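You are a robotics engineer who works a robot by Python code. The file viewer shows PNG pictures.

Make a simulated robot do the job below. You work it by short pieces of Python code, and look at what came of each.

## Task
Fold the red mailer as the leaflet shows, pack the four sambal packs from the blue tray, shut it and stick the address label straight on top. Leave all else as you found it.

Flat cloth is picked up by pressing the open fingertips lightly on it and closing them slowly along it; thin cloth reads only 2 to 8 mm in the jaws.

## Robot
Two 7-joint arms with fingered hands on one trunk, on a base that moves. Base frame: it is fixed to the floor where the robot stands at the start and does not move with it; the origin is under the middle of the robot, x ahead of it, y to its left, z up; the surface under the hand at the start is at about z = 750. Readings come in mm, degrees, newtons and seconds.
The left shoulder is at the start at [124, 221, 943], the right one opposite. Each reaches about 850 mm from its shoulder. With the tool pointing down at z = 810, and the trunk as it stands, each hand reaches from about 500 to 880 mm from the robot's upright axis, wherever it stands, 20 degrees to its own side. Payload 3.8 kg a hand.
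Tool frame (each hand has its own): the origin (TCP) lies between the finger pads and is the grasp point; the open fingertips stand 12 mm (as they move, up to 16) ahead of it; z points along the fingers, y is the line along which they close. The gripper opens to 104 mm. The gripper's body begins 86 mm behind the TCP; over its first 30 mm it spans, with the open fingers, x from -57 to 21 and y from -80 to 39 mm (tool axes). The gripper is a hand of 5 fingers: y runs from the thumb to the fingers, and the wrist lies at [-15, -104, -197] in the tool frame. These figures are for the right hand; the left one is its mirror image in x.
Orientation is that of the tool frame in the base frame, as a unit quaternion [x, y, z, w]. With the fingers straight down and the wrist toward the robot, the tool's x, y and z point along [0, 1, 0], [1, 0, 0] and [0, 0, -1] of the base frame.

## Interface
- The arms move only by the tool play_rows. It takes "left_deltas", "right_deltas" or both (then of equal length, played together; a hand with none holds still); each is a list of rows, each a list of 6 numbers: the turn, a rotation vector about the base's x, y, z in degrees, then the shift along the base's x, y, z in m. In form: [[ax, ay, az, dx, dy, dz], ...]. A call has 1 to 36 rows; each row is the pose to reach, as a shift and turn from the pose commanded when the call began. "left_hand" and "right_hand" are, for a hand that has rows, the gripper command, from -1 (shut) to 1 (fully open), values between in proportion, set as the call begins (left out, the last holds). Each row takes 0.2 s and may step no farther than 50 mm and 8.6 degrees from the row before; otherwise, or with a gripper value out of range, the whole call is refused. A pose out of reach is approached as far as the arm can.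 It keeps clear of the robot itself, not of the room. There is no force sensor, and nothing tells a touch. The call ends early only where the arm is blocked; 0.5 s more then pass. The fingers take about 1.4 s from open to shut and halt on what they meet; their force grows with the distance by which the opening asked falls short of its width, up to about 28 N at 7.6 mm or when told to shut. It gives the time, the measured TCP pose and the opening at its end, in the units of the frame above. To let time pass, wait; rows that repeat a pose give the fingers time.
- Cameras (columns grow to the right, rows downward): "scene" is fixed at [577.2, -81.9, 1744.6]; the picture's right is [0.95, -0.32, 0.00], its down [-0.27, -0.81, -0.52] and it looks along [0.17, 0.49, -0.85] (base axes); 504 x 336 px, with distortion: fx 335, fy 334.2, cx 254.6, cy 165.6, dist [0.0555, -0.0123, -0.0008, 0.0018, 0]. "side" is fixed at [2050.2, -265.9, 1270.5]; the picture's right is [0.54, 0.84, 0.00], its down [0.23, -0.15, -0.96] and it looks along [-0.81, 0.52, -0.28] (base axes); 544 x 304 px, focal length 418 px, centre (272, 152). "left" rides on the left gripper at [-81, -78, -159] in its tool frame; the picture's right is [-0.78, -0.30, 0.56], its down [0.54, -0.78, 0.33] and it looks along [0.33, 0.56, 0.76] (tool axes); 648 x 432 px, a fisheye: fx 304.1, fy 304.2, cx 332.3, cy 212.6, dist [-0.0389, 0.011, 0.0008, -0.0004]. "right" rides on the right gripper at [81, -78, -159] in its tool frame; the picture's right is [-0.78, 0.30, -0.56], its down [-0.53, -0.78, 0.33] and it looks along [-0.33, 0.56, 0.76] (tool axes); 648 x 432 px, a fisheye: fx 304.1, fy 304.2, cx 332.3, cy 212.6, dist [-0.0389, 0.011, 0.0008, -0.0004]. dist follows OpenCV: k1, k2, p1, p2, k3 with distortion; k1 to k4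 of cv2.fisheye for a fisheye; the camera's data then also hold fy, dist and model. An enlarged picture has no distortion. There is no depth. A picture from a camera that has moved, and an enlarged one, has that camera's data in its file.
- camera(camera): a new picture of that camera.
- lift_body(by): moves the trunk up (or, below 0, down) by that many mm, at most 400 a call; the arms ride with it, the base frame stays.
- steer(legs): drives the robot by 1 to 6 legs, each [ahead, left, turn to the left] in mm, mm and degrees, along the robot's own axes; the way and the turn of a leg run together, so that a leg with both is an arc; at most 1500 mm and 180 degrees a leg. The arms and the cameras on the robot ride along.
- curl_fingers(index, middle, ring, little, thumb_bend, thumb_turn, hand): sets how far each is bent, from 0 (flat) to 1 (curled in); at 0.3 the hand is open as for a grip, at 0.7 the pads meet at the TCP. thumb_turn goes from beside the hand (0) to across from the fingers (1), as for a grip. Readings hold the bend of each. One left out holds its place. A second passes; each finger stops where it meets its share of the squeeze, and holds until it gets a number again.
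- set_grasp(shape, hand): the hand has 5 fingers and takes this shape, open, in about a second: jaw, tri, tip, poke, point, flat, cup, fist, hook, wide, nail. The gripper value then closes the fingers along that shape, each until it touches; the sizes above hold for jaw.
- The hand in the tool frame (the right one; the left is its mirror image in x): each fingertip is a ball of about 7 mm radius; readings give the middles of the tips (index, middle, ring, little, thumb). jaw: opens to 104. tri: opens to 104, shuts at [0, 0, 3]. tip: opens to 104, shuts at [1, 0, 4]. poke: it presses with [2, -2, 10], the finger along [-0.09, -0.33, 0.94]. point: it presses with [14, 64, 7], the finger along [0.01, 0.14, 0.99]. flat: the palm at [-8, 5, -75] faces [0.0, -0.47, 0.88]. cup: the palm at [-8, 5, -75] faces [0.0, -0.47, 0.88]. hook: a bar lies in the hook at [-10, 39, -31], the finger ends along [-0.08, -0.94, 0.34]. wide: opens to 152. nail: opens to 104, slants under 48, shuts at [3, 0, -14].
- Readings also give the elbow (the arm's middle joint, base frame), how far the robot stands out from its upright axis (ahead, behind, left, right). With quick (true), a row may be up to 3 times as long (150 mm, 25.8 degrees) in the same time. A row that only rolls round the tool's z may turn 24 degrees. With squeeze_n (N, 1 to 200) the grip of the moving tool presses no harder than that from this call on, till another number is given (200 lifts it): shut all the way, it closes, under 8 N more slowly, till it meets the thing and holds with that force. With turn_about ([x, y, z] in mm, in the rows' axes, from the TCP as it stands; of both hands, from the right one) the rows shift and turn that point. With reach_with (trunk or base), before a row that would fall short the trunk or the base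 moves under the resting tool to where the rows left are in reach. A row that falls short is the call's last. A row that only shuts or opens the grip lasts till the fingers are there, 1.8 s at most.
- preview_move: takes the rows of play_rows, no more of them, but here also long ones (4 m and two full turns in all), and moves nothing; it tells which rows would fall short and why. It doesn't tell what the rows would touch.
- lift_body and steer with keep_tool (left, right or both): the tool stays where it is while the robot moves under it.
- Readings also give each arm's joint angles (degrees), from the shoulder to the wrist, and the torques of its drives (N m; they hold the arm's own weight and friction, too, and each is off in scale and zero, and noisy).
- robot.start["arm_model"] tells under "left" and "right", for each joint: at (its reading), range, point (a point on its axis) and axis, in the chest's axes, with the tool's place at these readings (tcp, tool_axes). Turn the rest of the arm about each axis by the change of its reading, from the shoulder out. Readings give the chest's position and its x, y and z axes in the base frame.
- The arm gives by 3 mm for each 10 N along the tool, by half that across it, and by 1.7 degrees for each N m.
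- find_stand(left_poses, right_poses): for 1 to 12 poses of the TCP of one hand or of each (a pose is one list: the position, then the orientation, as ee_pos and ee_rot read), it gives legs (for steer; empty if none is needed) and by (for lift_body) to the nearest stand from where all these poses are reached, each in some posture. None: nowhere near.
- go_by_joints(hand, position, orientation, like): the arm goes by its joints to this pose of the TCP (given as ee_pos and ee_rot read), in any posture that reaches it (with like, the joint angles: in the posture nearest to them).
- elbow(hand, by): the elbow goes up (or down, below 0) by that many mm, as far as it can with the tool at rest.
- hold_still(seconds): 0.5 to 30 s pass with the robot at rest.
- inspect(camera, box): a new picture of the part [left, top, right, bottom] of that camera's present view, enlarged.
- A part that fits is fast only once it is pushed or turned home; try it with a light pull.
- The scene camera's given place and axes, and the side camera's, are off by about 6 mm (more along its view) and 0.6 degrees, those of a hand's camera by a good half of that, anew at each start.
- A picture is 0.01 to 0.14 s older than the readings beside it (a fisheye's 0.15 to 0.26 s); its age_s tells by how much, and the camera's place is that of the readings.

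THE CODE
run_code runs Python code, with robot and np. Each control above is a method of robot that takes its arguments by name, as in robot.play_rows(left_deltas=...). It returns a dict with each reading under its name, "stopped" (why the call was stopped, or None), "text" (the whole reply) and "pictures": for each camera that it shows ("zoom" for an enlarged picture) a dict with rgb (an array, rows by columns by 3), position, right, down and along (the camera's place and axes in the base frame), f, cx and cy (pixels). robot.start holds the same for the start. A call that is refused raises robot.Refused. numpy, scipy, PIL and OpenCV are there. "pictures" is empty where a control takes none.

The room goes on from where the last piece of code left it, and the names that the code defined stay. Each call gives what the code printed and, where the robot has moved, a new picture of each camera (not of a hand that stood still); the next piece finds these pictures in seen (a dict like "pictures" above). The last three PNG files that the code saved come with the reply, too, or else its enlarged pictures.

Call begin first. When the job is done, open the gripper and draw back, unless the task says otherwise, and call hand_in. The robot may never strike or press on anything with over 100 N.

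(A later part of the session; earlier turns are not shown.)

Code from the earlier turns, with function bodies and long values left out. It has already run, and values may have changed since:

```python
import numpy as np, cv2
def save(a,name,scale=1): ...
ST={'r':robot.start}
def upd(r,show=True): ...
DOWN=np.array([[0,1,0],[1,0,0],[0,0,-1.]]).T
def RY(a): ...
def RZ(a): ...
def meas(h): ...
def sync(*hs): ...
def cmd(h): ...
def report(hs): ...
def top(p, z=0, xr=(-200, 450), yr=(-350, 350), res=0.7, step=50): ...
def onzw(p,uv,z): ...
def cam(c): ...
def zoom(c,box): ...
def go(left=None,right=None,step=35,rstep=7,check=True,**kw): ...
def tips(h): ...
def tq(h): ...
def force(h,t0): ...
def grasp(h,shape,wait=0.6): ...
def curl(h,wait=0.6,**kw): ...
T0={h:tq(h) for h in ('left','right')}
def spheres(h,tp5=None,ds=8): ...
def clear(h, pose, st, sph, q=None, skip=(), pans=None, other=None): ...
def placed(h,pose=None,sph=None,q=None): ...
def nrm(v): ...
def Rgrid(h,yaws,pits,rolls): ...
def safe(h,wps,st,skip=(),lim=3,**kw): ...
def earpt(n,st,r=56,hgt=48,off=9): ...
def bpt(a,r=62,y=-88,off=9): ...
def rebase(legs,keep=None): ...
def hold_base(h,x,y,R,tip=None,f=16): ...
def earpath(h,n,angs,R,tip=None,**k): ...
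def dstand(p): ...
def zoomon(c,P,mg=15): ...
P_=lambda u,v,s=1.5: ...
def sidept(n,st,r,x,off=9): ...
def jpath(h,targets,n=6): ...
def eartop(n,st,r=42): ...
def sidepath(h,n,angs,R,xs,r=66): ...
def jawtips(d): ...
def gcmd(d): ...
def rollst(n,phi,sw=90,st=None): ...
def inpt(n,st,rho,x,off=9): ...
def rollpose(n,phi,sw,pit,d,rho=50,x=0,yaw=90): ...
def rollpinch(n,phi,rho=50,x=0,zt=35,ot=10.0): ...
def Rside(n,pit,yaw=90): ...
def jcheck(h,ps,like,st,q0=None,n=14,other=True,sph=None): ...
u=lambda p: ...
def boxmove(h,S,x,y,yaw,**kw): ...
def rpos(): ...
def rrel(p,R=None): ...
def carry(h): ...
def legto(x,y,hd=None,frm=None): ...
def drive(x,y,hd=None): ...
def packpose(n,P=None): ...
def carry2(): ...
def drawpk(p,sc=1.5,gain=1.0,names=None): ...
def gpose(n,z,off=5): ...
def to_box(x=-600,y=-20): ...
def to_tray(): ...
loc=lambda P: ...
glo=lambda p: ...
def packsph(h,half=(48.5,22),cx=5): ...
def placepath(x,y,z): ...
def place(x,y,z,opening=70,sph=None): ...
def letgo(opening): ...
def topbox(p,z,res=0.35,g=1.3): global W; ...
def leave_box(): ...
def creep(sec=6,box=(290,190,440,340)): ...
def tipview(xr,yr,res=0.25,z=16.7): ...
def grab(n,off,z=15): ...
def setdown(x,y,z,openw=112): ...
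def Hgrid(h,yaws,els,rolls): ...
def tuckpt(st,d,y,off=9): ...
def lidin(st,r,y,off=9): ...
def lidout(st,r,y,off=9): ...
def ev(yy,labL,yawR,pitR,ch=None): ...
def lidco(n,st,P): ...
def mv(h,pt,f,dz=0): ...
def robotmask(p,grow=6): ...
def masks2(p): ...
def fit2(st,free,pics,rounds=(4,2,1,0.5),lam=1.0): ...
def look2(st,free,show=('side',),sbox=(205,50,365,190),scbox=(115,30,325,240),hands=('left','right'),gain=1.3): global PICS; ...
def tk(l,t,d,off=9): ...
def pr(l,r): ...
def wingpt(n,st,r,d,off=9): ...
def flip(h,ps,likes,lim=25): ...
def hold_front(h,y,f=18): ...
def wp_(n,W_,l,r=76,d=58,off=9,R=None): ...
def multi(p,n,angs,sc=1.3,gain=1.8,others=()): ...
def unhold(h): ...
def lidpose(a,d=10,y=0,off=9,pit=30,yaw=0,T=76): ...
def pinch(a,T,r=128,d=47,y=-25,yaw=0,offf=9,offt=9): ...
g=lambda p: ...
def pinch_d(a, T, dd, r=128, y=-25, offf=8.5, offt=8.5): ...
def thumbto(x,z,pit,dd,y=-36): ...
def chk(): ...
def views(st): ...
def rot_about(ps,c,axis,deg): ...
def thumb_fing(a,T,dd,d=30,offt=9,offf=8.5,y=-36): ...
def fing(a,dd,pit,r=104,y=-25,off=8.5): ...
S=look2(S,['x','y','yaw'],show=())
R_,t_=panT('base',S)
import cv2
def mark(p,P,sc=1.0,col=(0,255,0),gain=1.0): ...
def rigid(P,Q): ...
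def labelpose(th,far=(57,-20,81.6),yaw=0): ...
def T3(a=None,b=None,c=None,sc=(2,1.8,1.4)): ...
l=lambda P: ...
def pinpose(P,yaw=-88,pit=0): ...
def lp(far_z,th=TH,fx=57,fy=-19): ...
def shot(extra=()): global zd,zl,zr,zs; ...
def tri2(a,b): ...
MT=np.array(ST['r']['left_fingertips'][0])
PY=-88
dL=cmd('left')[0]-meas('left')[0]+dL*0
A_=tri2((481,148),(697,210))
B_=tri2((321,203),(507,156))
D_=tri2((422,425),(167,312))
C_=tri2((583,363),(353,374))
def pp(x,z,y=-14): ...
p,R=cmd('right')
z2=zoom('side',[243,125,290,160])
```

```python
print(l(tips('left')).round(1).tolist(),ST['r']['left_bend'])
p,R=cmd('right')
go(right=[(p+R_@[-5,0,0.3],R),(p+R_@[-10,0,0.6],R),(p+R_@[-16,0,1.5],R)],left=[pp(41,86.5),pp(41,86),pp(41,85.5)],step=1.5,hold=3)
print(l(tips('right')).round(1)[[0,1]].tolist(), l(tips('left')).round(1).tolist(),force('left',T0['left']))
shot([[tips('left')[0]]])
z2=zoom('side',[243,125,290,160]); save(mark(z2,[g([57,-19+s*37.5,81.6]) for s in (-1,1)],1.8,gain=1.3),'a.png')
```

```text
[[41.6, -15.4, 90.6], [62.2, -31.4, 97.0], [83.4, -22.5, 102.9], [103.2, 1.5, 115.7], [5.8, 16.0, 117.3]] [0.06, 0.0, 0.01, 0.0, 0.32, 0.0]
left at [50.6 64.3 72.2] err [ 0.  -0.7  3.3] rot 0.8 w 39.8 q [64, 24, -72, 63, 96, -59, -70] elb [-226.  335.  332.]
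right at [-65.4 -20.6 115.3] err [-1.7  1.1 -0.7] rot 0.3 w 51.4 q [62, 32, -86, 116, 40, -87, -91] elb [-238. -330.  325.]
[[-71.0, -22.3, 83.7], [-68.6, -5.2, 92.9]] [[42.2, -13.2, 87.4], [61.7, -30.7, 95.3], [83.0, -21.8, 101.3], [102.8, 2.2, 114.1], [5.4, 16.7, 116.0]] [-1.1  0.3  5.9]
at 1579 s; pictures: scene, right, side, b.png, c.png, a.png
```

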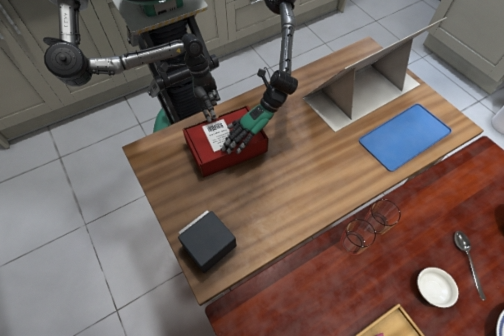

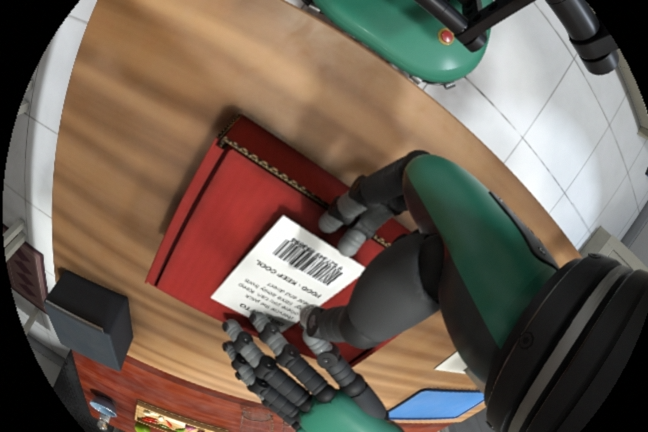

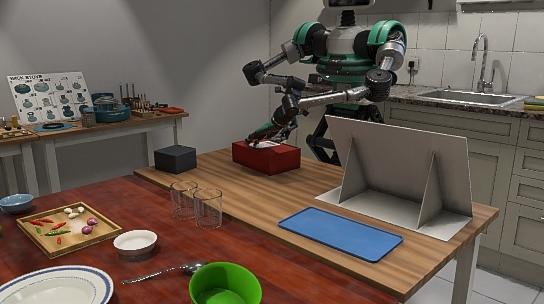

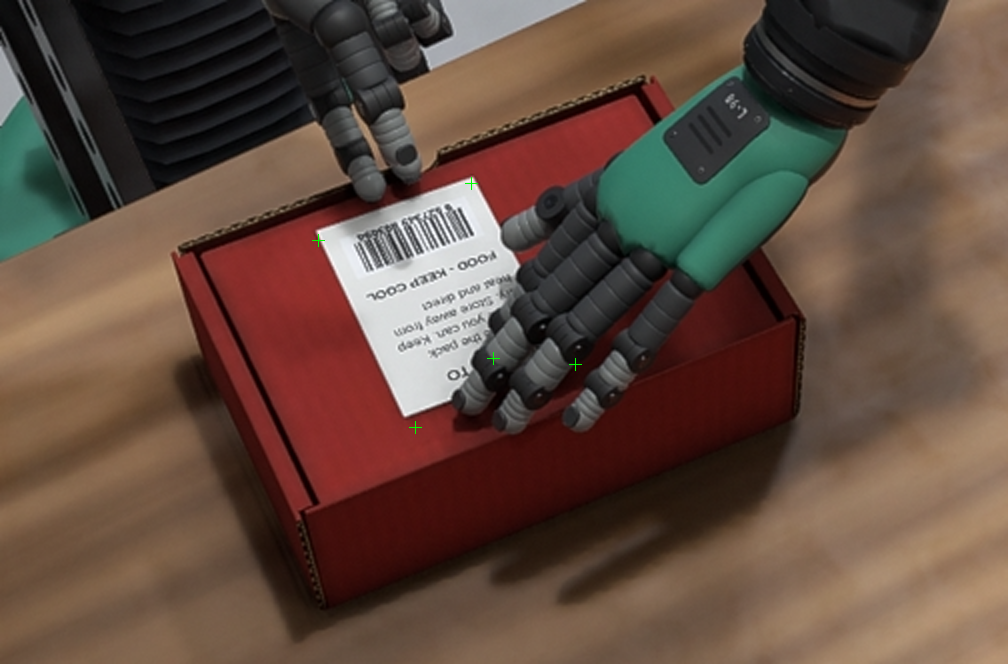

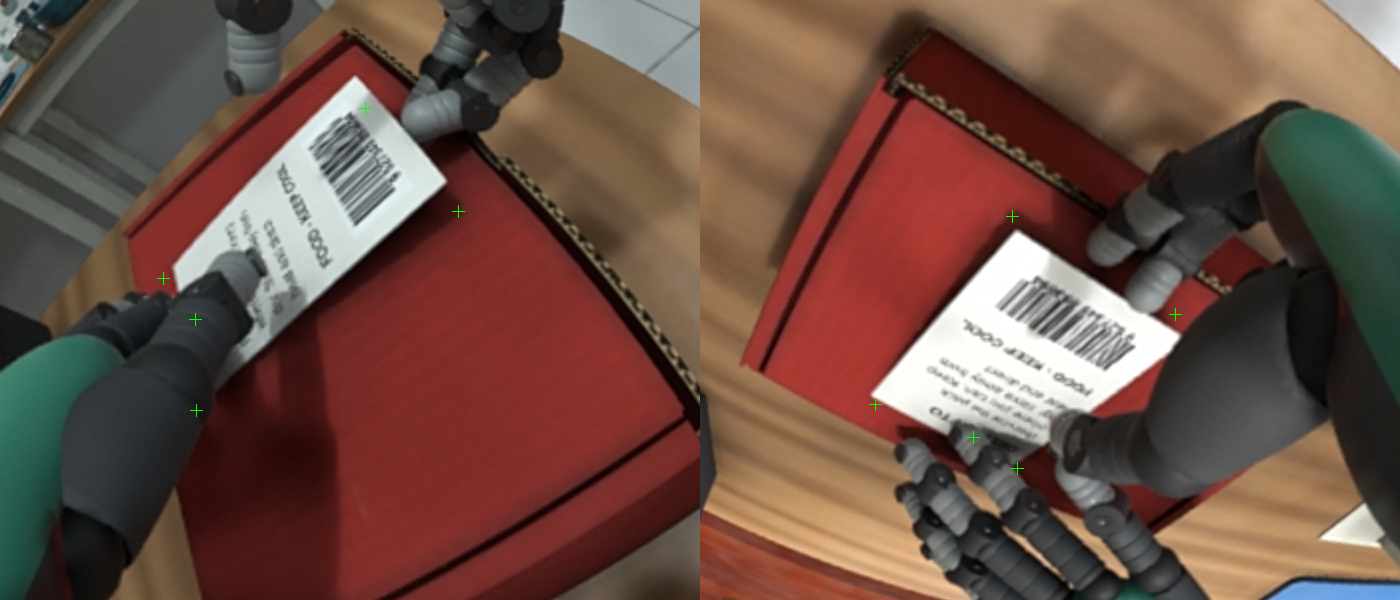

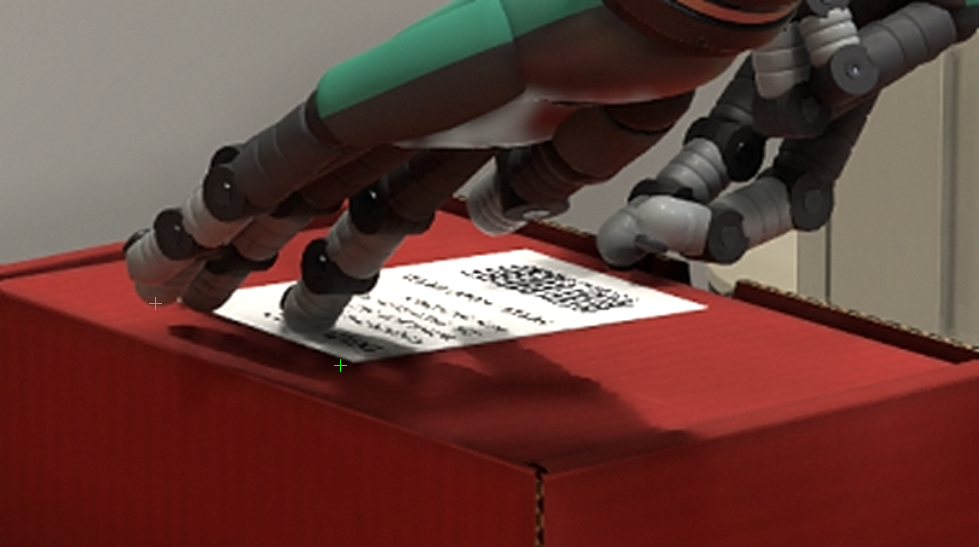

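```python
p,R=cmd('right')
go(right=[(p+R_@[2,0,8],R),(p+R_@[-5,-10,45],R),(p+R_@[-20,-70,75],R)],step=8,hold=3)
zs=zoom('scene',[180,100,275,180]); save(zs['rgb'],'a.png',2)
def lidpt(p_,uv,sc):
    P=l(onzw(p_,(np.array(uv)+.5)/sc-.5,79)[0])
    for _ in range(2):
        z=81-(76.5-P[0])*np.tan(np.radians(1.7)); P=l(onzw(p_,(np.array(uv)+.5)/sc-.5,z)[0])
    return P
def labelfit(p_):
    im=p_['rgb'].astype(float); m=((im.min(2)>135)&(np.ptp(im,axis=2)<40)).astype('uint8')
    cs,_=cv2.findContours(m,cv2.RETR_EXTERNAL,cv2.CHAIN_APPROX_NONE); c=max(cs,key=cv2.contourArea)[:,0]
    P=np.array([lidpt(p_,u,1) for u in c])[:,:2]; return P
P=labelfit(zs)
import matplotlib
```

```text
right at [-92.1 -91.8 191.6] err [-3.6 -1.6  0.6] rot 0.3 w 53.0 q [66, 48, -78, 133, 50, -92, -93] elb [-268. -400.  367.]
Traceback (most recent call last):
  File "code264", line 14, in <module>
    import matplotlib
ModuleNotFoundError: No module named 'matplotlib'
at 1583 s; pictures: scene, right, side, a.png
```

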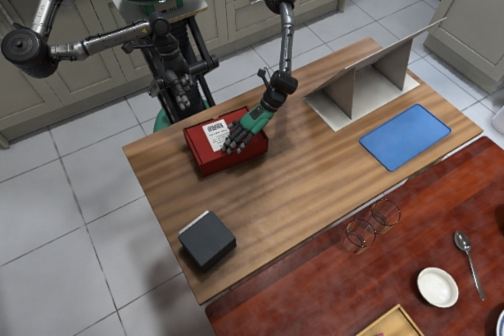

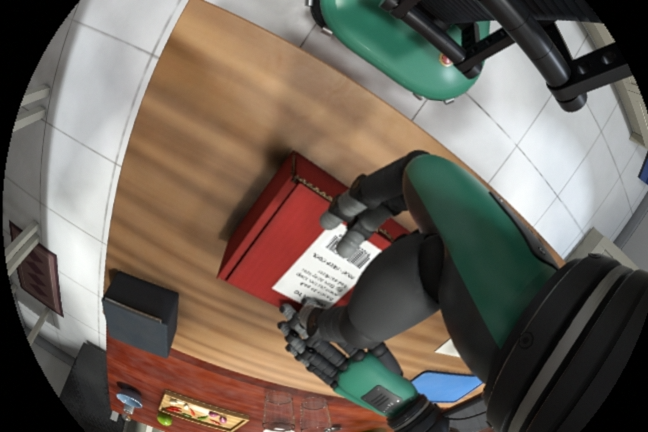

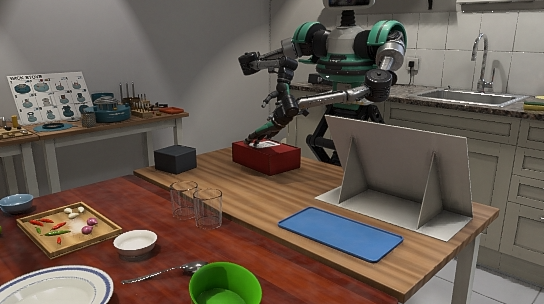

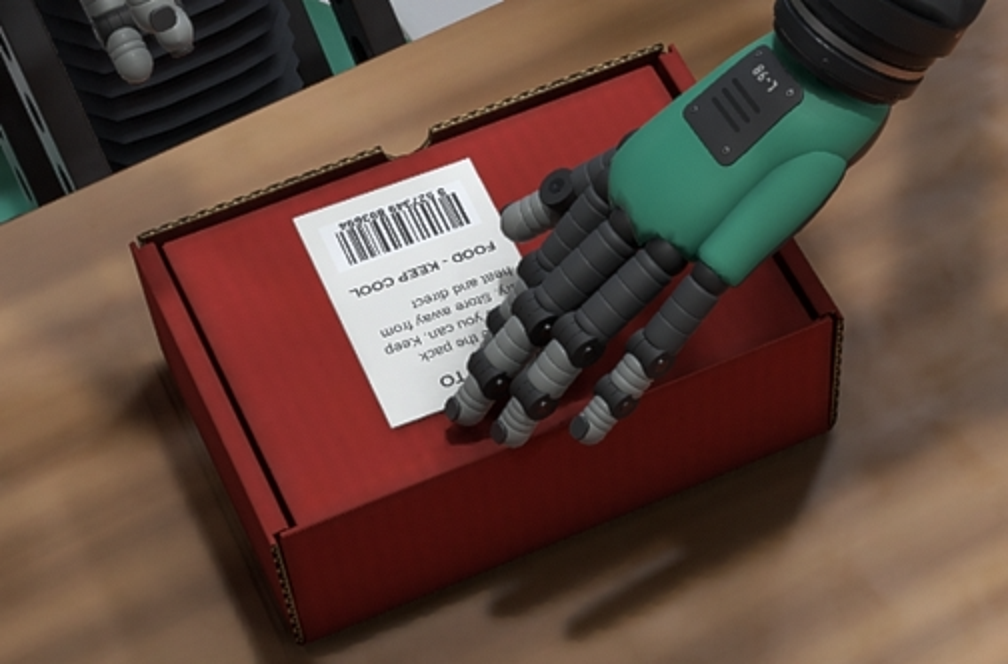

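```python
go(left=[pp(41,92),pp(41,105),pp(35,135,y=40)],step=5,hold=3)
def measure_label(show=True):
    global zs
    zs=zoom('scene',[180,100,275,180])
    P=labelfit(zs); (cx,cy),(w,h),a=cv2.minAreaRect(P.astype('float32'))
    c=P.mean(0); out=[]
    for ax,sg in ((0,1),(0,-1),(1,1),(1,-1)):
        half=(57,37.5); o=1-ax
        sel=(np.abs(P[:,ax]-(cx,cy)[ax]-sg*half[ax])<5)&(np.abs(P[:,o]-(cx,cy)[o])<half[o]-7)
        k,b=np.polyfit(P[sel,o],P[sel,ax],1); out.append((round(float(np.median(P[sel,ax])),1),round(float(np.degrees(np.arctan(k))*(1 if ax==1 else -1)),2)))
    print('centre %.1f %.1f size %.1f %.1f'%(cx,cy,w,h),'edges (pos,yaw) far,near,left,right',out)
    if show: save(top(zs,80,(-120,120),(-160,150),0.3,20),'a.png')
measure_label()
for nm,uv in (('BR',(296,528)),('BL',(811,322)),('FR',(163,246)),('FL',(650,66))): print(nm,lidpt(zs,uv,2).round(1))
save(zs['rgb'],'b.png',2)
```

```text
left at [ 49.9 119.4 120.2] err [1.6 0.1 1.8] rot 0.2 w 39.5 q [66, 33, -70, 71, 99, -64, -69] elb [-238.  382.  352.]
centre -6.5 -14.4 size 76.1 113.8 edges (pos,yaw) far,near,left,right [(50.0, -1.41), (-62.9, -1.45), (23.4, -1.41), (-52.1, -1.42)]
BR [  75.5 -107.4   81. ]
BL [ 75.3 107.7  81. ]
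FR [ -73.1 -106.4   76.6]
FL [-73.  108.   76.6]
at 1588 s; pictures: scene, left, side, a.png, b.png
```

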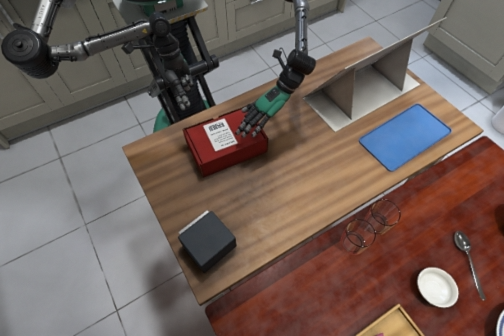

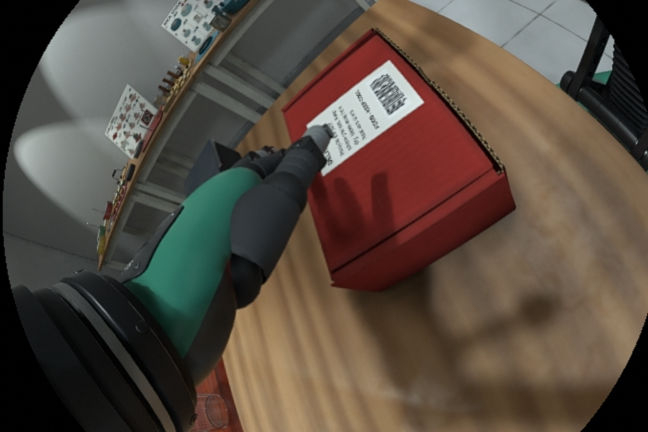

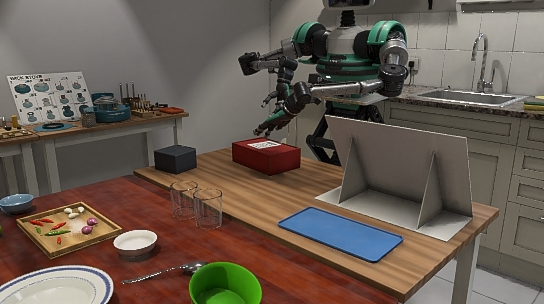

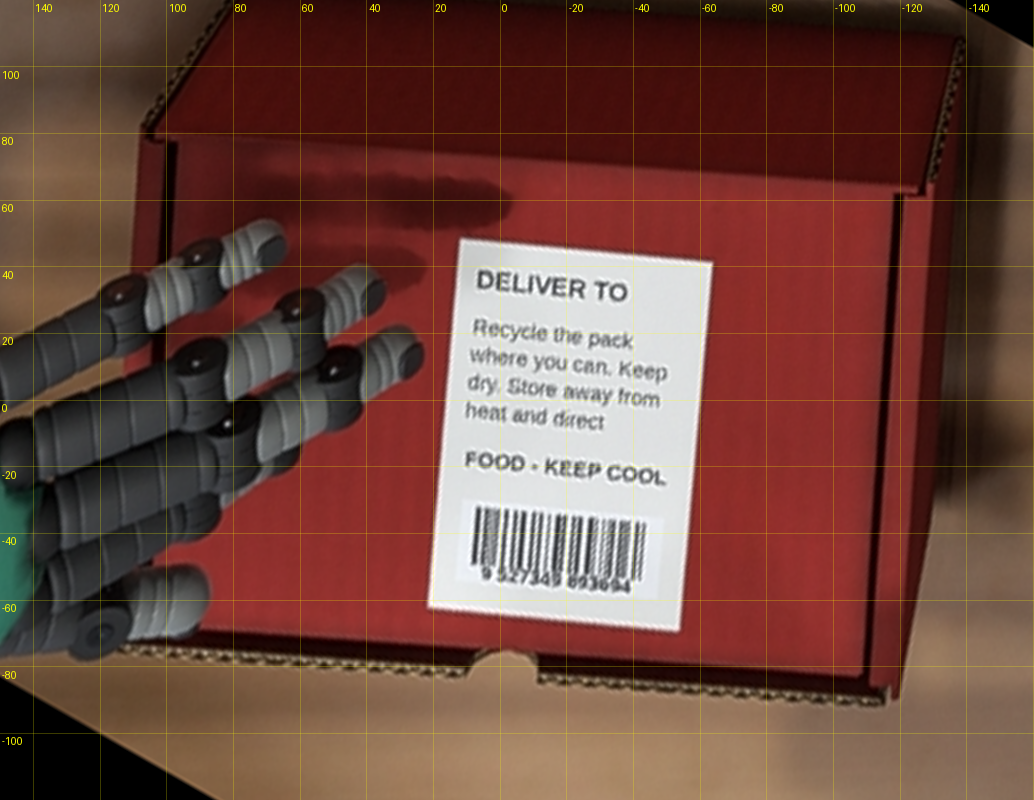

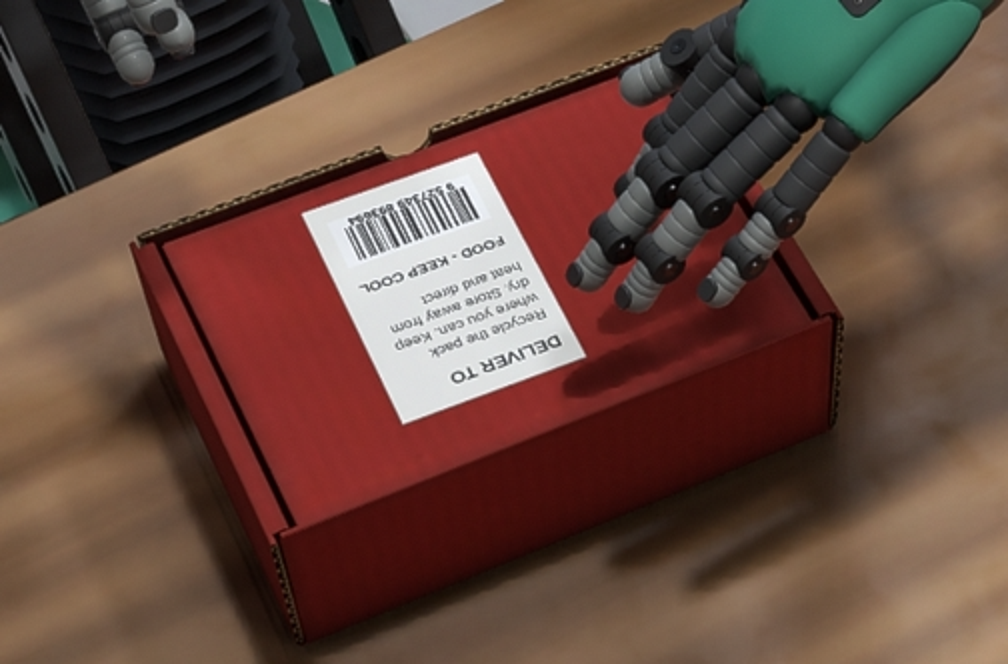

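```python
curl('left',index=0.06,middle=0.04,wait=1.0)
F5=np.array(ST['r']['left_fingertips']); MT=(F5[0]+F5[1])/2
best=None
for ro in np.arange(-15,15,0.25):
    R=R_@RY(ro)@RZ(PY)@DOWN; d=(R@(F5[1]-F5[0]))@R_; e=abs(d[2]-d[0]*np.tan(np.radians(1.7)))
    if best is None or e<best[0]: best=(e,ro)
RO=best[1]; print('roll',RO)
def pq(x,y,z,tw=0):
    R=R_@RZ(tw)@RY(RO)@RZ(PY)@DOWN; return (g([x,y,z])-R@MT,R)
print(clear('left',pq(-6.5,-14,87),S,spheres('left'),other=placed('right'))[:5])
go(left=[pq(-6.5,-14,110),pq(-6.5,-14,96)],step=6,hold=1,quiet=True)
go(left=pq(-6.5,-14,91),step=1.5,hold=2,quiet=True); T0['left']=tq('left')
print(l(tips('left')).round(1).tolist())
for z in (88,86,84.5):
    go(left=pq(-6.5,-14,z),step=1.2,hold=2,quiet=True); f=force('left',T0['left']); print(z,l(meas('left')[0]).round(1),l(tips('left')[:2]).round(1).tolist(),f,ST['r']['left_bend'][:2])
    if f[2]>2: break
zs=zoom('scene',[180,100,275,180]); save(zs['rgb'],'b.png',2)
z2=zoom('side',[243,125,290,160]); save(np.clip(z2['rgb']*1.3,0,255).astype('uint8'),'a.png',1.8)
```

```text
left [[-11.0, 90.1, -17.3], [11.2, 101.0, -15.1], [33.0, 97.8, -24.1], [54.8, 74.7, -35.1], [-41.3, 57.1, -47.3]] [0.06, 0.04, 0.01, 0.0, 0.32, 0.0]
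roll -7.25
[(-0.2, 'i2', 'lid'), (31.4, 't2', 'T'), (32.3, 't2', 'F'), (36.4, 'l2', 'B'), (60.9, 't0', 'IL')]
[[-16.7, -8.4, 90.5], [6.0, -18.5, 91.2], [26.4, -14.5, 102.8], [45.8, 9.4, 116.4], [-51.7, 23.5, 116.3]]
88 [-6.4 81.5 70.6] [[-16.2, -9.0, 86.7], [6.4, -19.0, 87.4]] [ 0.  -0.  -0.1] [0.06, 0.04]
86 [-5.8 81.1 69.9] [[-14.8, -9.8, 85.9], [6.7, -19.0, 85.0]] [ 1.  -1.7  0.6] [0.06, 0.03]
84.5 [-7.2 80.9 69.4] [[-17.2, -8.0, 85.8], [5.2, -18.0, 85.0]] [ 1.3 -2.5  2.8] [0.07, 0.04]
at 1598 s; pictures: scene, left, side, b.png, a.png
```

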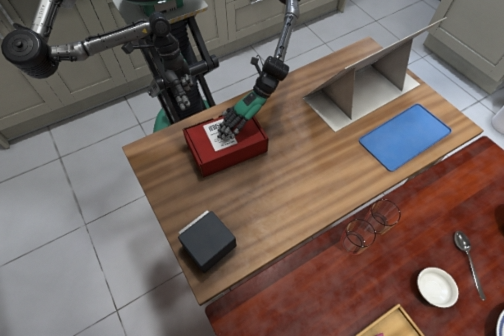

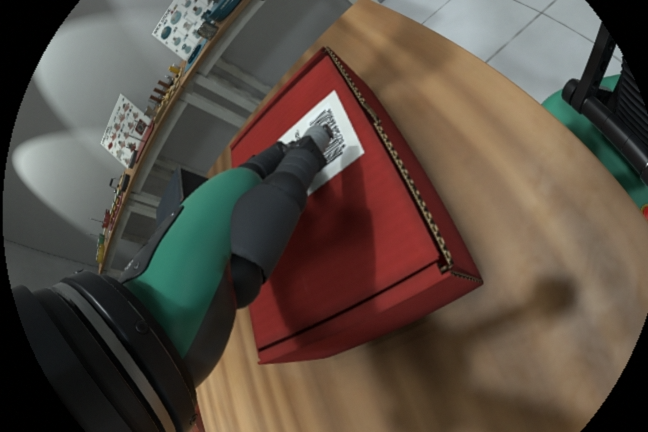

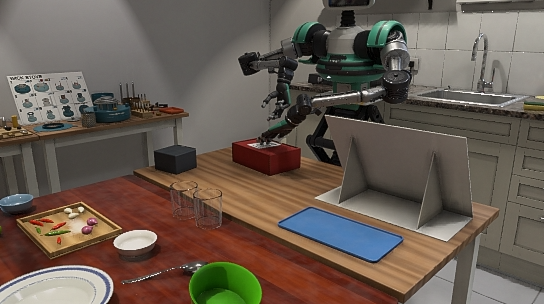

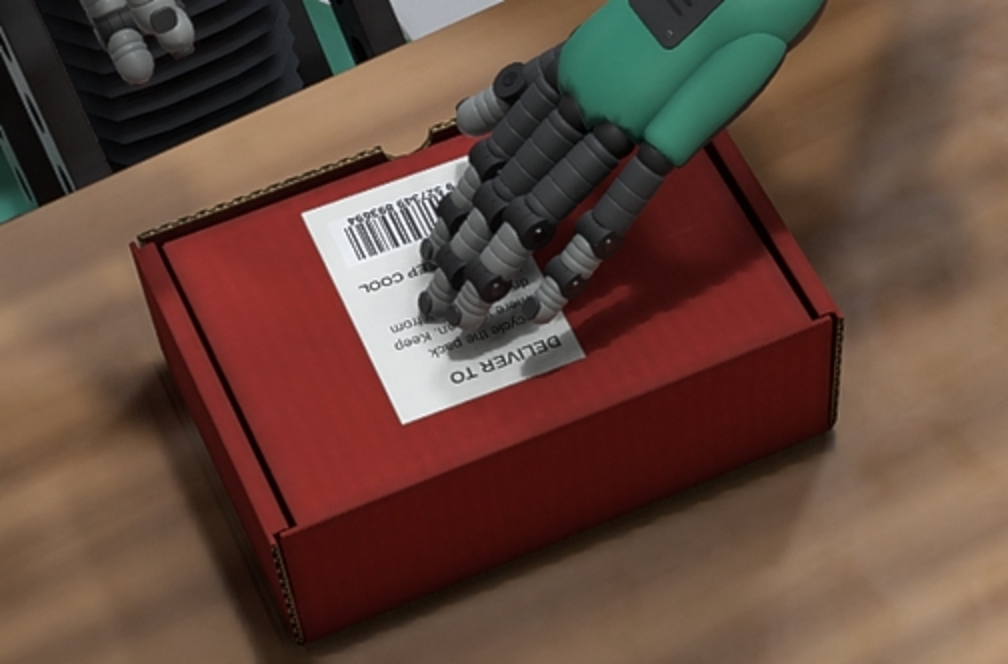

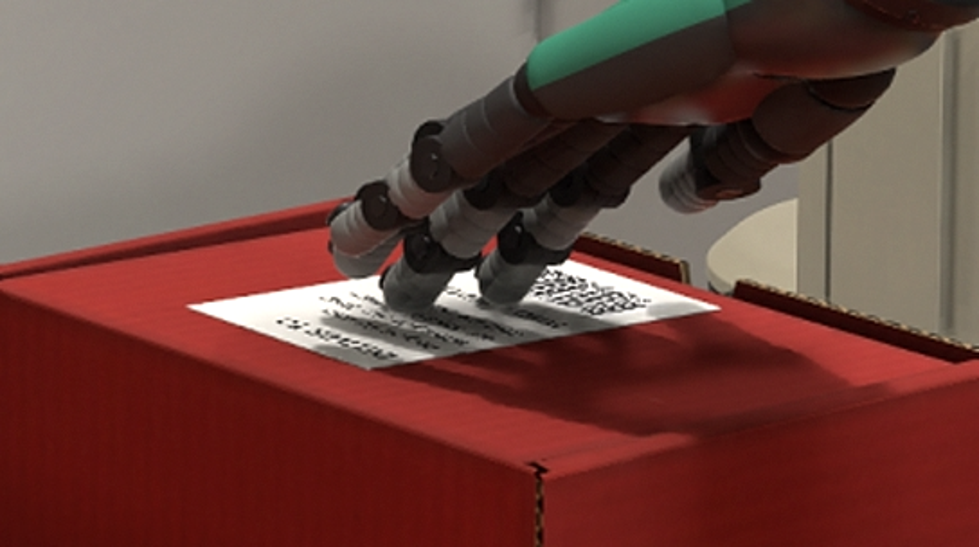

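```python
go(left=[pq(-6.5+5*k/4,-14-5*k/4,84.7,1.6*k/4) for k in (1,2,3,4)],step=1,hold=3)
print(l(tips('left')[:2]).round(1).tolist(),force('left',T0['left']))
def meas2():
    global zs
    zs=zoom('scene',[180,100,275,180]); P=labelfit(zs); out={}
    # right long edge and the right parts of the near and far edges (not hidden by the hand)
    y0=np.percentile(P[:,1],5); sel=(np.abs(P[:,1]-y0)<4)&(np.abs(P[:,0]+3)<45); k,b=np.polyfit(P[sel,0],P[sel,1],1)
    far=P[(P[:,1]>b+5)&(P[:,1]<b+25)&(P[:,0]>40),0]; near=P[(P[:,1]>b+5)&(P[:,1]<b+25)&(P[:,0]<-45),0]
    print('yaw %.2f  centre x %.1f y %.1f'%(np.degrees(np.arctan(k)),(np.median(far)+np.median(near))/2-22*k,b+37.7))
    save(zs['rgb'],'b.png',2)
meas2()
```

```text
left at [-3.6 70.  68.4] err [ 0.6 -0.1  0.2] rot 0.5 w 38.7 q [60, 35, -75, 84, 90, -52, -58] elb [-256.  391.  326.]
[[-11.9, -14.8, 85.1], [10.3, -23.4, 86.1]] [ 0.9 -2.1  1.7]
yaw -1.40  centre x -6.5 y -14.7
at 1601 s; pictures: scene, left, side, b.png
```

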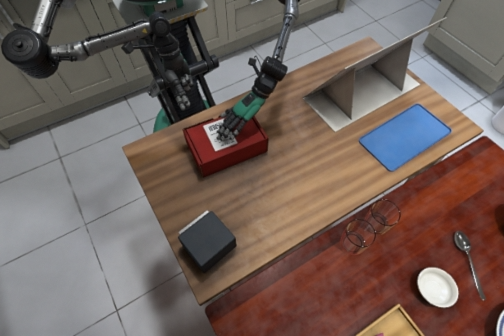

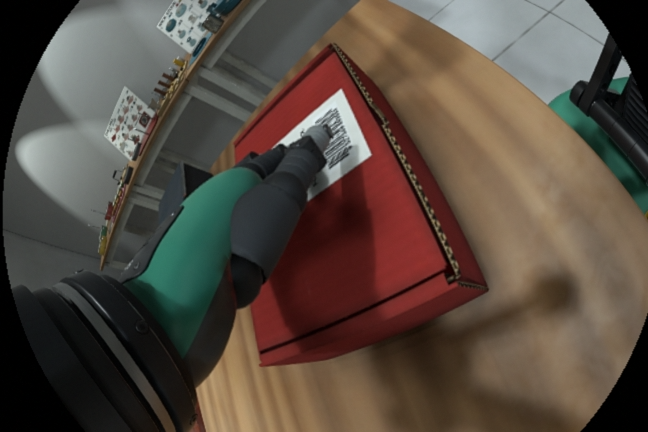

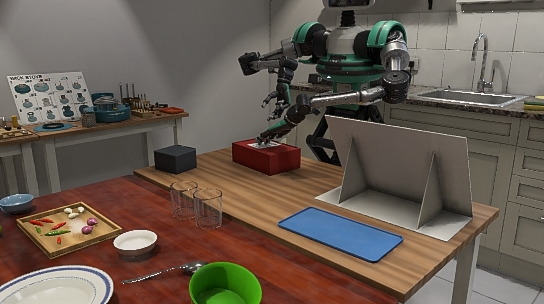

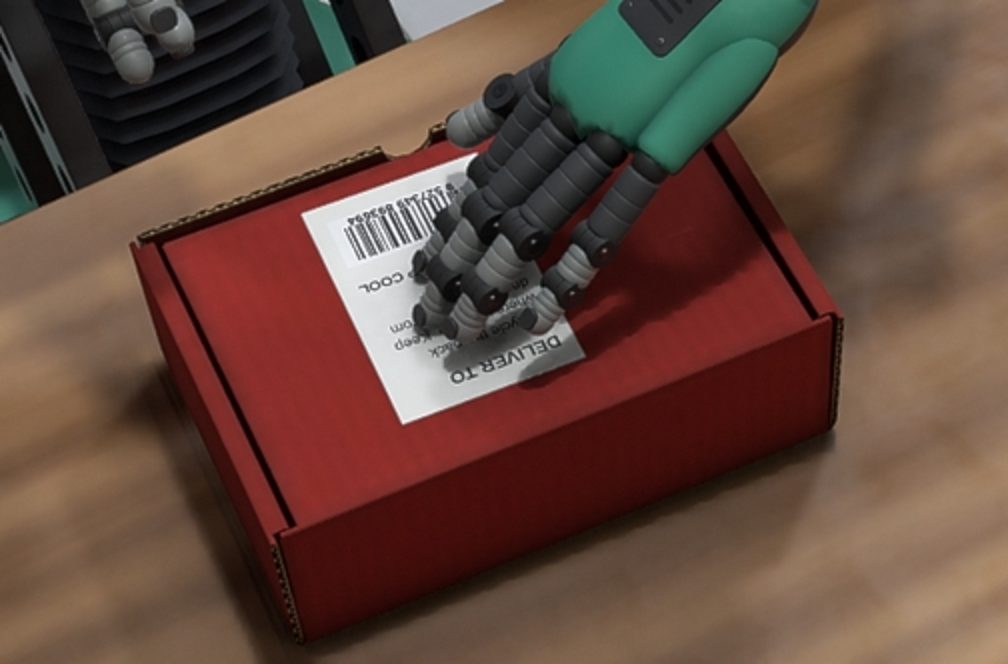

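```python
def presslabel(x,y,F=12,z0=None,tw=0,verbose=True):
    zc=81-(76.5-x)*np.tan(np.radians(1.7))+7.5
    z=zc-1.5
    for k in range(9):
        go(left=pq(x,y,z,tw),step=1.5,hold=1,quiet=True); f=force('left',T0['left'])
        if f[2]>F: break
        z-=2
    upd(robot.hold_still(seconds=2.0))
    print((x,y),'cmd z %.1f'%z,l(tips('left')[:3]).round(1).tolist(),force('left',T0['left']),ST['r']['left_bend'][:2])
    return zc
zc=presslabel(-1.5,-19,F=13,tw=1.6)
meas2()
z2=zoom('side',[225,115,315,180]); save(np.clip(z2['rgb']*1.3,0,255).astype('uint8'),'a.png',1.8)
```

```text
(-1.5, -19) cmd z 68.7 [[-14.3, -23.7, 90.6], [11.4, -27.5, 84.5], [31.2, -20.5, 95.8]] [ 0.4  0.3 14.5] [0.0, 0.03]
yaw -1.49  centre x -6.5 y -14.8
at 1612 s; pictures: scene, left, side, b.png, a.png
```

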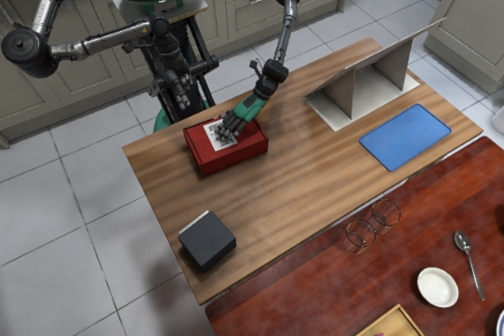

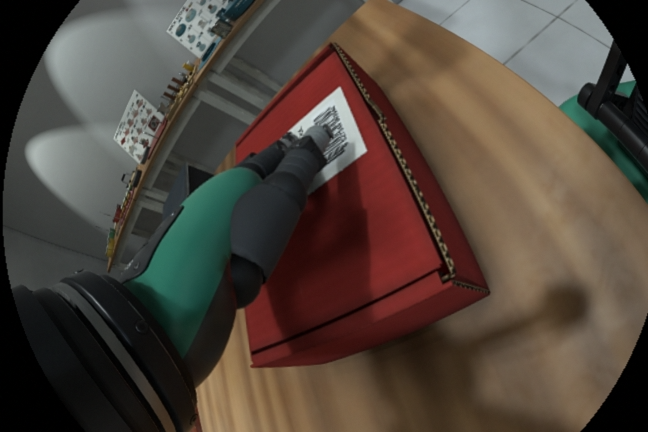

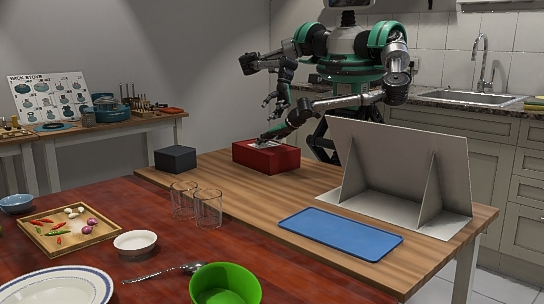

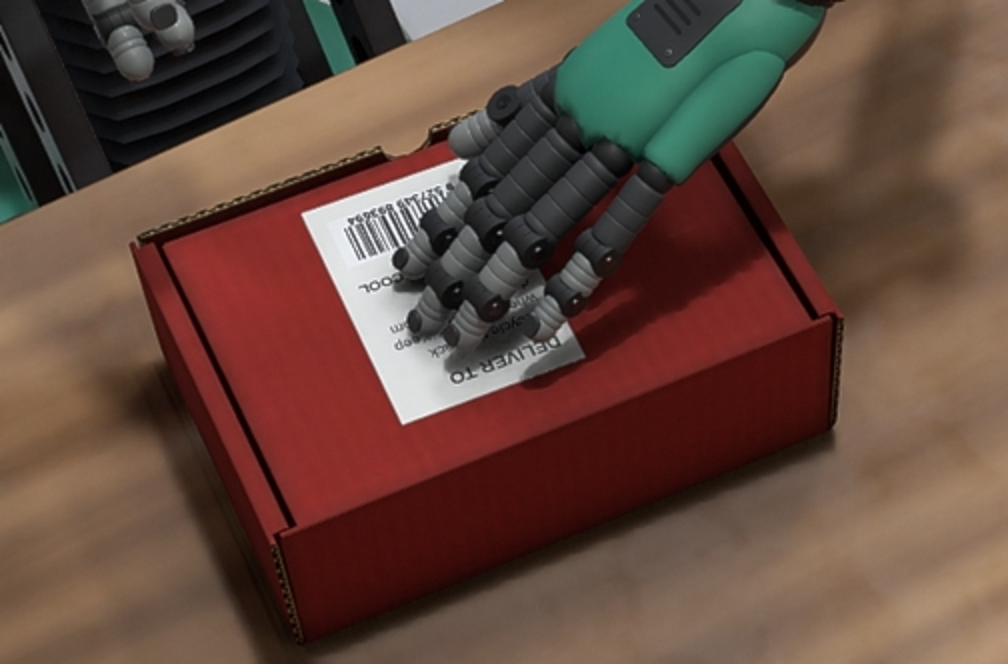

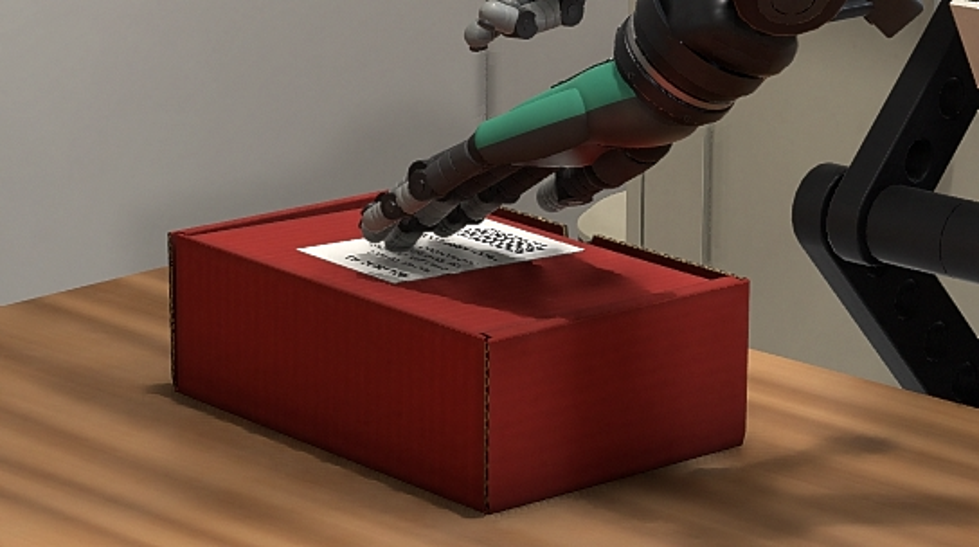

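```python
go(left=[pq(-1.5,-19,84,1.6),pq(-1.5,-19,104,0)],step=3,hold=1,quiet=True)
curl('left',index=0.0,middle=0.05,wait=0.8)
F5=np.array(ST['r']['left_fingertips']); MT=F5[1]; RO=0
for x,y in ((-46,-32),(-46,12),(35,12),(35,-34)):
    print(clear('left',pq(x,y,84),S,spheres('left'),other=placed('right'))[:4])
    go(left=[pq(x,y,104),pq(x,y,92)],step=10,hold=1,quiet=True); T0['left']=tq('left')
    presslabel(x,y,F=8)
    go(left=[pq(x,y,88),pq(x,y,104)],step=4,quiet=True)
go(left=[pq(30,20,135),pq(20,90,160)],step=12,hold=3)
measure_label(False)
for nm,uv in (('BR',(296,528)),('BL',(811,322)),('FR',(163,246)),('FL',(650,66))): pass
save(zs['rgb'],'b.png',2)
z2=zoom('side',[225,115,315,180]); save(np.clip(z2['rgb']*1.3,0,255).astype('uint8'),'a.png',1.8)
```

```text
left [[-11.7, 96.1, -24.9], [10.3, 99.4, -13.1], [33.0, 97.8, -24.1], [54.8, 74.7, -35.1], [-41.3, 57.1, -47.3]] [0.0, 0.05, 0.01, 0.0, 0.32, 0.0]
[(-2.1, 'm2', 'lid'), (10.9, 'i2', 'F'), (10.9, 'i2', 'T'), (67.0, 'm2', 'WR')]
(-46, -32) cmd z 73.4 [[-67.3, -31.6, 95.7], [-44.1, -35.9, 84.4], [-22.5, -31.7, 95.4]] [ 1.3 -3.1  9.7] [0.0, 0.05]
[(-2.0, 'm2', 'lid'), (10.9, 'i2', 'F'), (10.9, 'i2', 'T'), (59.1, 't0', 'IL')]
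(-46, 12) cmd z 75.4 [[-68.8, 13.4, 93.0], [-46.0, 9.2, 83.8], [-24.0, 13.3, 92.7]] [ 0.  -1.5  7.1] [0.0, 0.04]
[(-4.4, 'm2', 'lid'), (15.0, 'r2', 'B'), (55.1, 't1', 'IL'), (55.1, 't1', 'PL')]
(35, 12) cmd z 71.8 [[15.9, 13.1, 91.8], [37.6, 7.0, 84.1], [60.6, 13.2, 91.4]] [ 1.9 -0.6  7.5] [0.0, 0.02]
[(-7.6, 'm2', 'lid'), (15.0, 'r2', 'B'), (56.5, 't1', 'T'), (57.9, 't1', 'F')]
(35, -34) cmd z 77.8 [[15.1, -31.7, 97.8], [35.9, -32.4, 85.8], [59.9, -31.8, 97.4]] [-0.8  3.6 10.1] [0.0, 0.07]
left at [ 16.2 180.6 145.4] err [ 0.8 -1.  -1.5] rot 0.4 w 39.0 q [67, 43, -68, 78, 104, -72, -68] elb [-262.  425.  363.]
centre -6.5 -14.6 size 76.1 113.9 edges (pos,yaw) far,near,left,right [(50.0, -1.59), (-62.9, -1.46), (23.1, -1.41), (-52.4, -1.42)]
at 1671 s; pictures: scene, left, side, b.png, a.png
```

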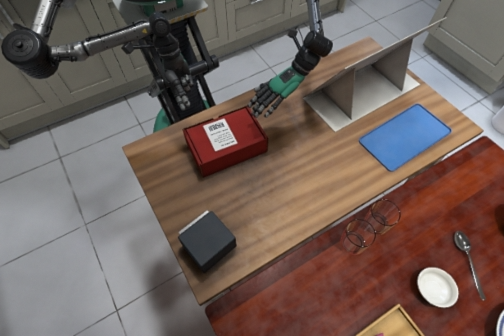

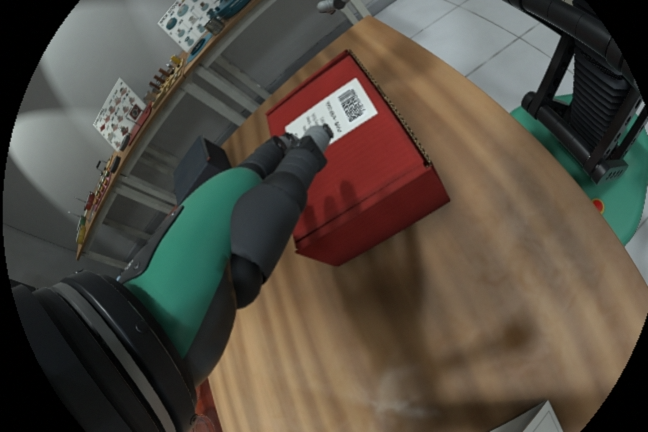

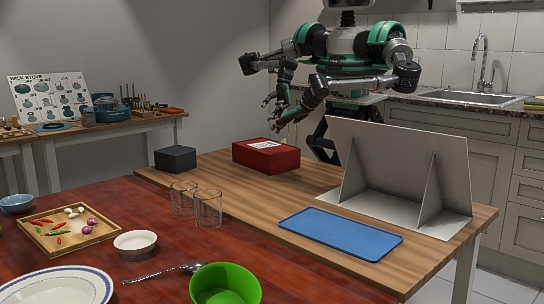

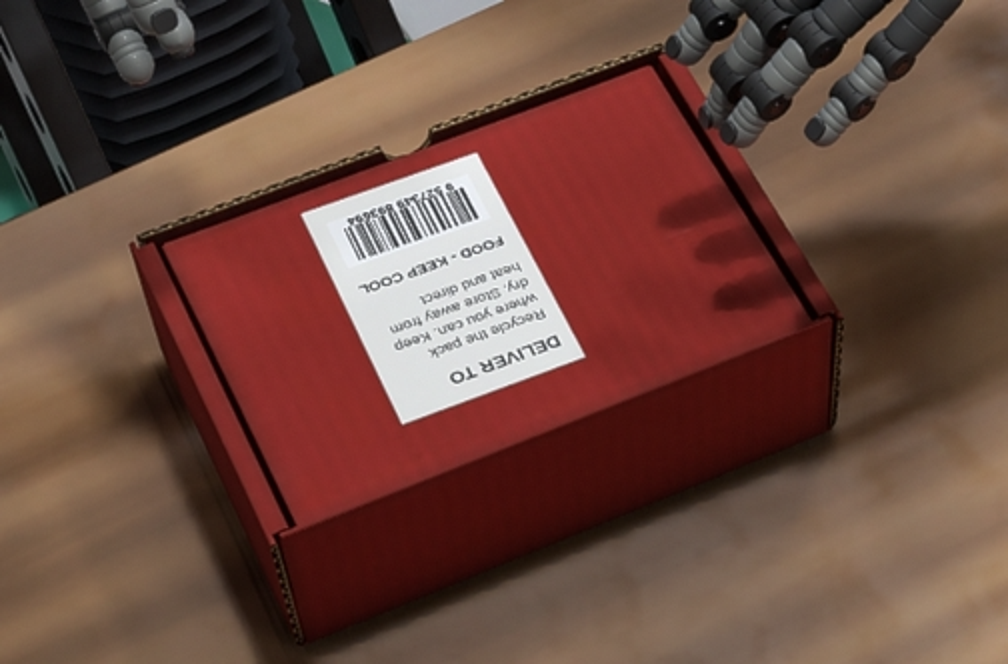

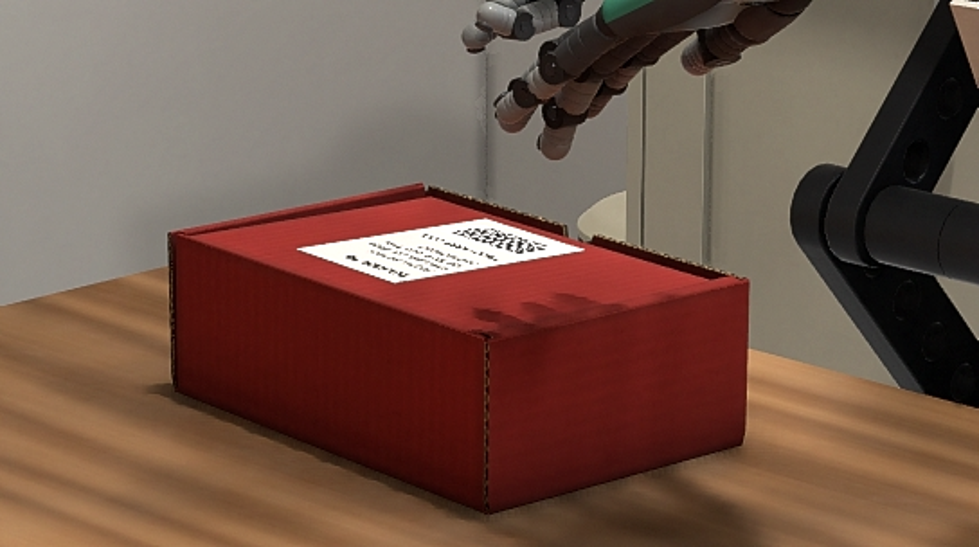

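```python
safe('left',[(np.array([-30,200,200.]),RZ(-65)@DOWN),(np.array([-115,225,215.]),RZ(-35)@DOWN)],S,lim=15,step=25,hold=1)
safe('right',[(np.array([-70,-200,215.]),cmd('right')[1])],S,lim=15,step=25,hold=1)
grasp('left','jaw',0.6); grasp('right','jaw',0.6)
go(left=(None,None),right=(None,None),lh=1,rh=1,hold=5,quiet=True,check=False,squeeze_n=200)
r=robot.lift_body(by=140); upd(r); print(r['stopped'])
sync('left','right')
upd(robot.hold_still(seconds=30)); report(['left','right'])
measure_label(False)
now=cam('scene'); st0=robot.start['pictures']['scene']['rgb']
save(np.hstack([st0,now['rgb']]),'a.png',1.6)
sd=cam('side'); save(np.vstack([robot.start['pictures']['side']['rgb'],sd['rgb']]),'b.png',1.6)
z2=zoom('side',[225,115,315,180]); save(np.clip(z2['rgb']*1.3,0,255).astype('uint8'),'c.png',1.6)
```

```text
left path [(79.3, 'm2', 'lid'), (124.9, 'm2', 'PL')] q [ 41.  83. -46. 136.  69. -53.  19.]
left at [-115.2  225.6  215.7] err [-0.2  0.6  0.7] rot 0.4 w 39.0 q [63, 84, -68, 136, 69, -50, 20] elb [-426.  530.  442.]
right path [(75.0, 'i2', 'IR')] q [  70.   71.  -77.  135.   60.  -80. -109.]
right at [ -75.1 -198.3  215.9] err [-5.1  1.7  0.9] rot 0.3 w 53.0 q [66, 71, -72, 136, 59, -81, -109] elb [-351. -467.  413.]
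left jaw [[-6.0, 58.9, 2.1], [10.6, 59.8, 2.3], [27.4, 60.4, -1.2], [43.4, 57.4, -19.2], [0.0, -58.6, 1.7]] [0.31, 0.3, 0.3, 0.31, 0.35, 0.97]
right jaw [[7.3, 58.2, 3.3], [-10.6, 59.6, 4.0], [-27.4, 59.2, 1.0], [-42.6, 55.7, -18.8], [0.3, -59.0, 1.8]] [0.3, 0.3, 0.3, 0.32, 0.34, 0.97]
None
left at [-114.5  224.8  355.5] err [-0.5  0.8  0.6] rot 0.0 w 94.3 q [40, 78, -48, 132, 68, -55, 17] elb [-428.  526.  554.]
right at [ -71.5 -201.3  356. ] err [-0.1 -0.5  2.5] rot 0.2 w 98.4 q [51, 66, -59, 132, 57, -85, -114] elb [-366. -459.  524.]
centre -6.6 -14.7 size 76.1 113.8 edges (pos,yaw) far,near,left,right [(49.8, -1.45), (-63.0, -1.46), (23.0, -1.41), (-52.3, -1.41)]
at 1713 s; pictures: scene, right, left, side, a.png, b.png, c.png
```

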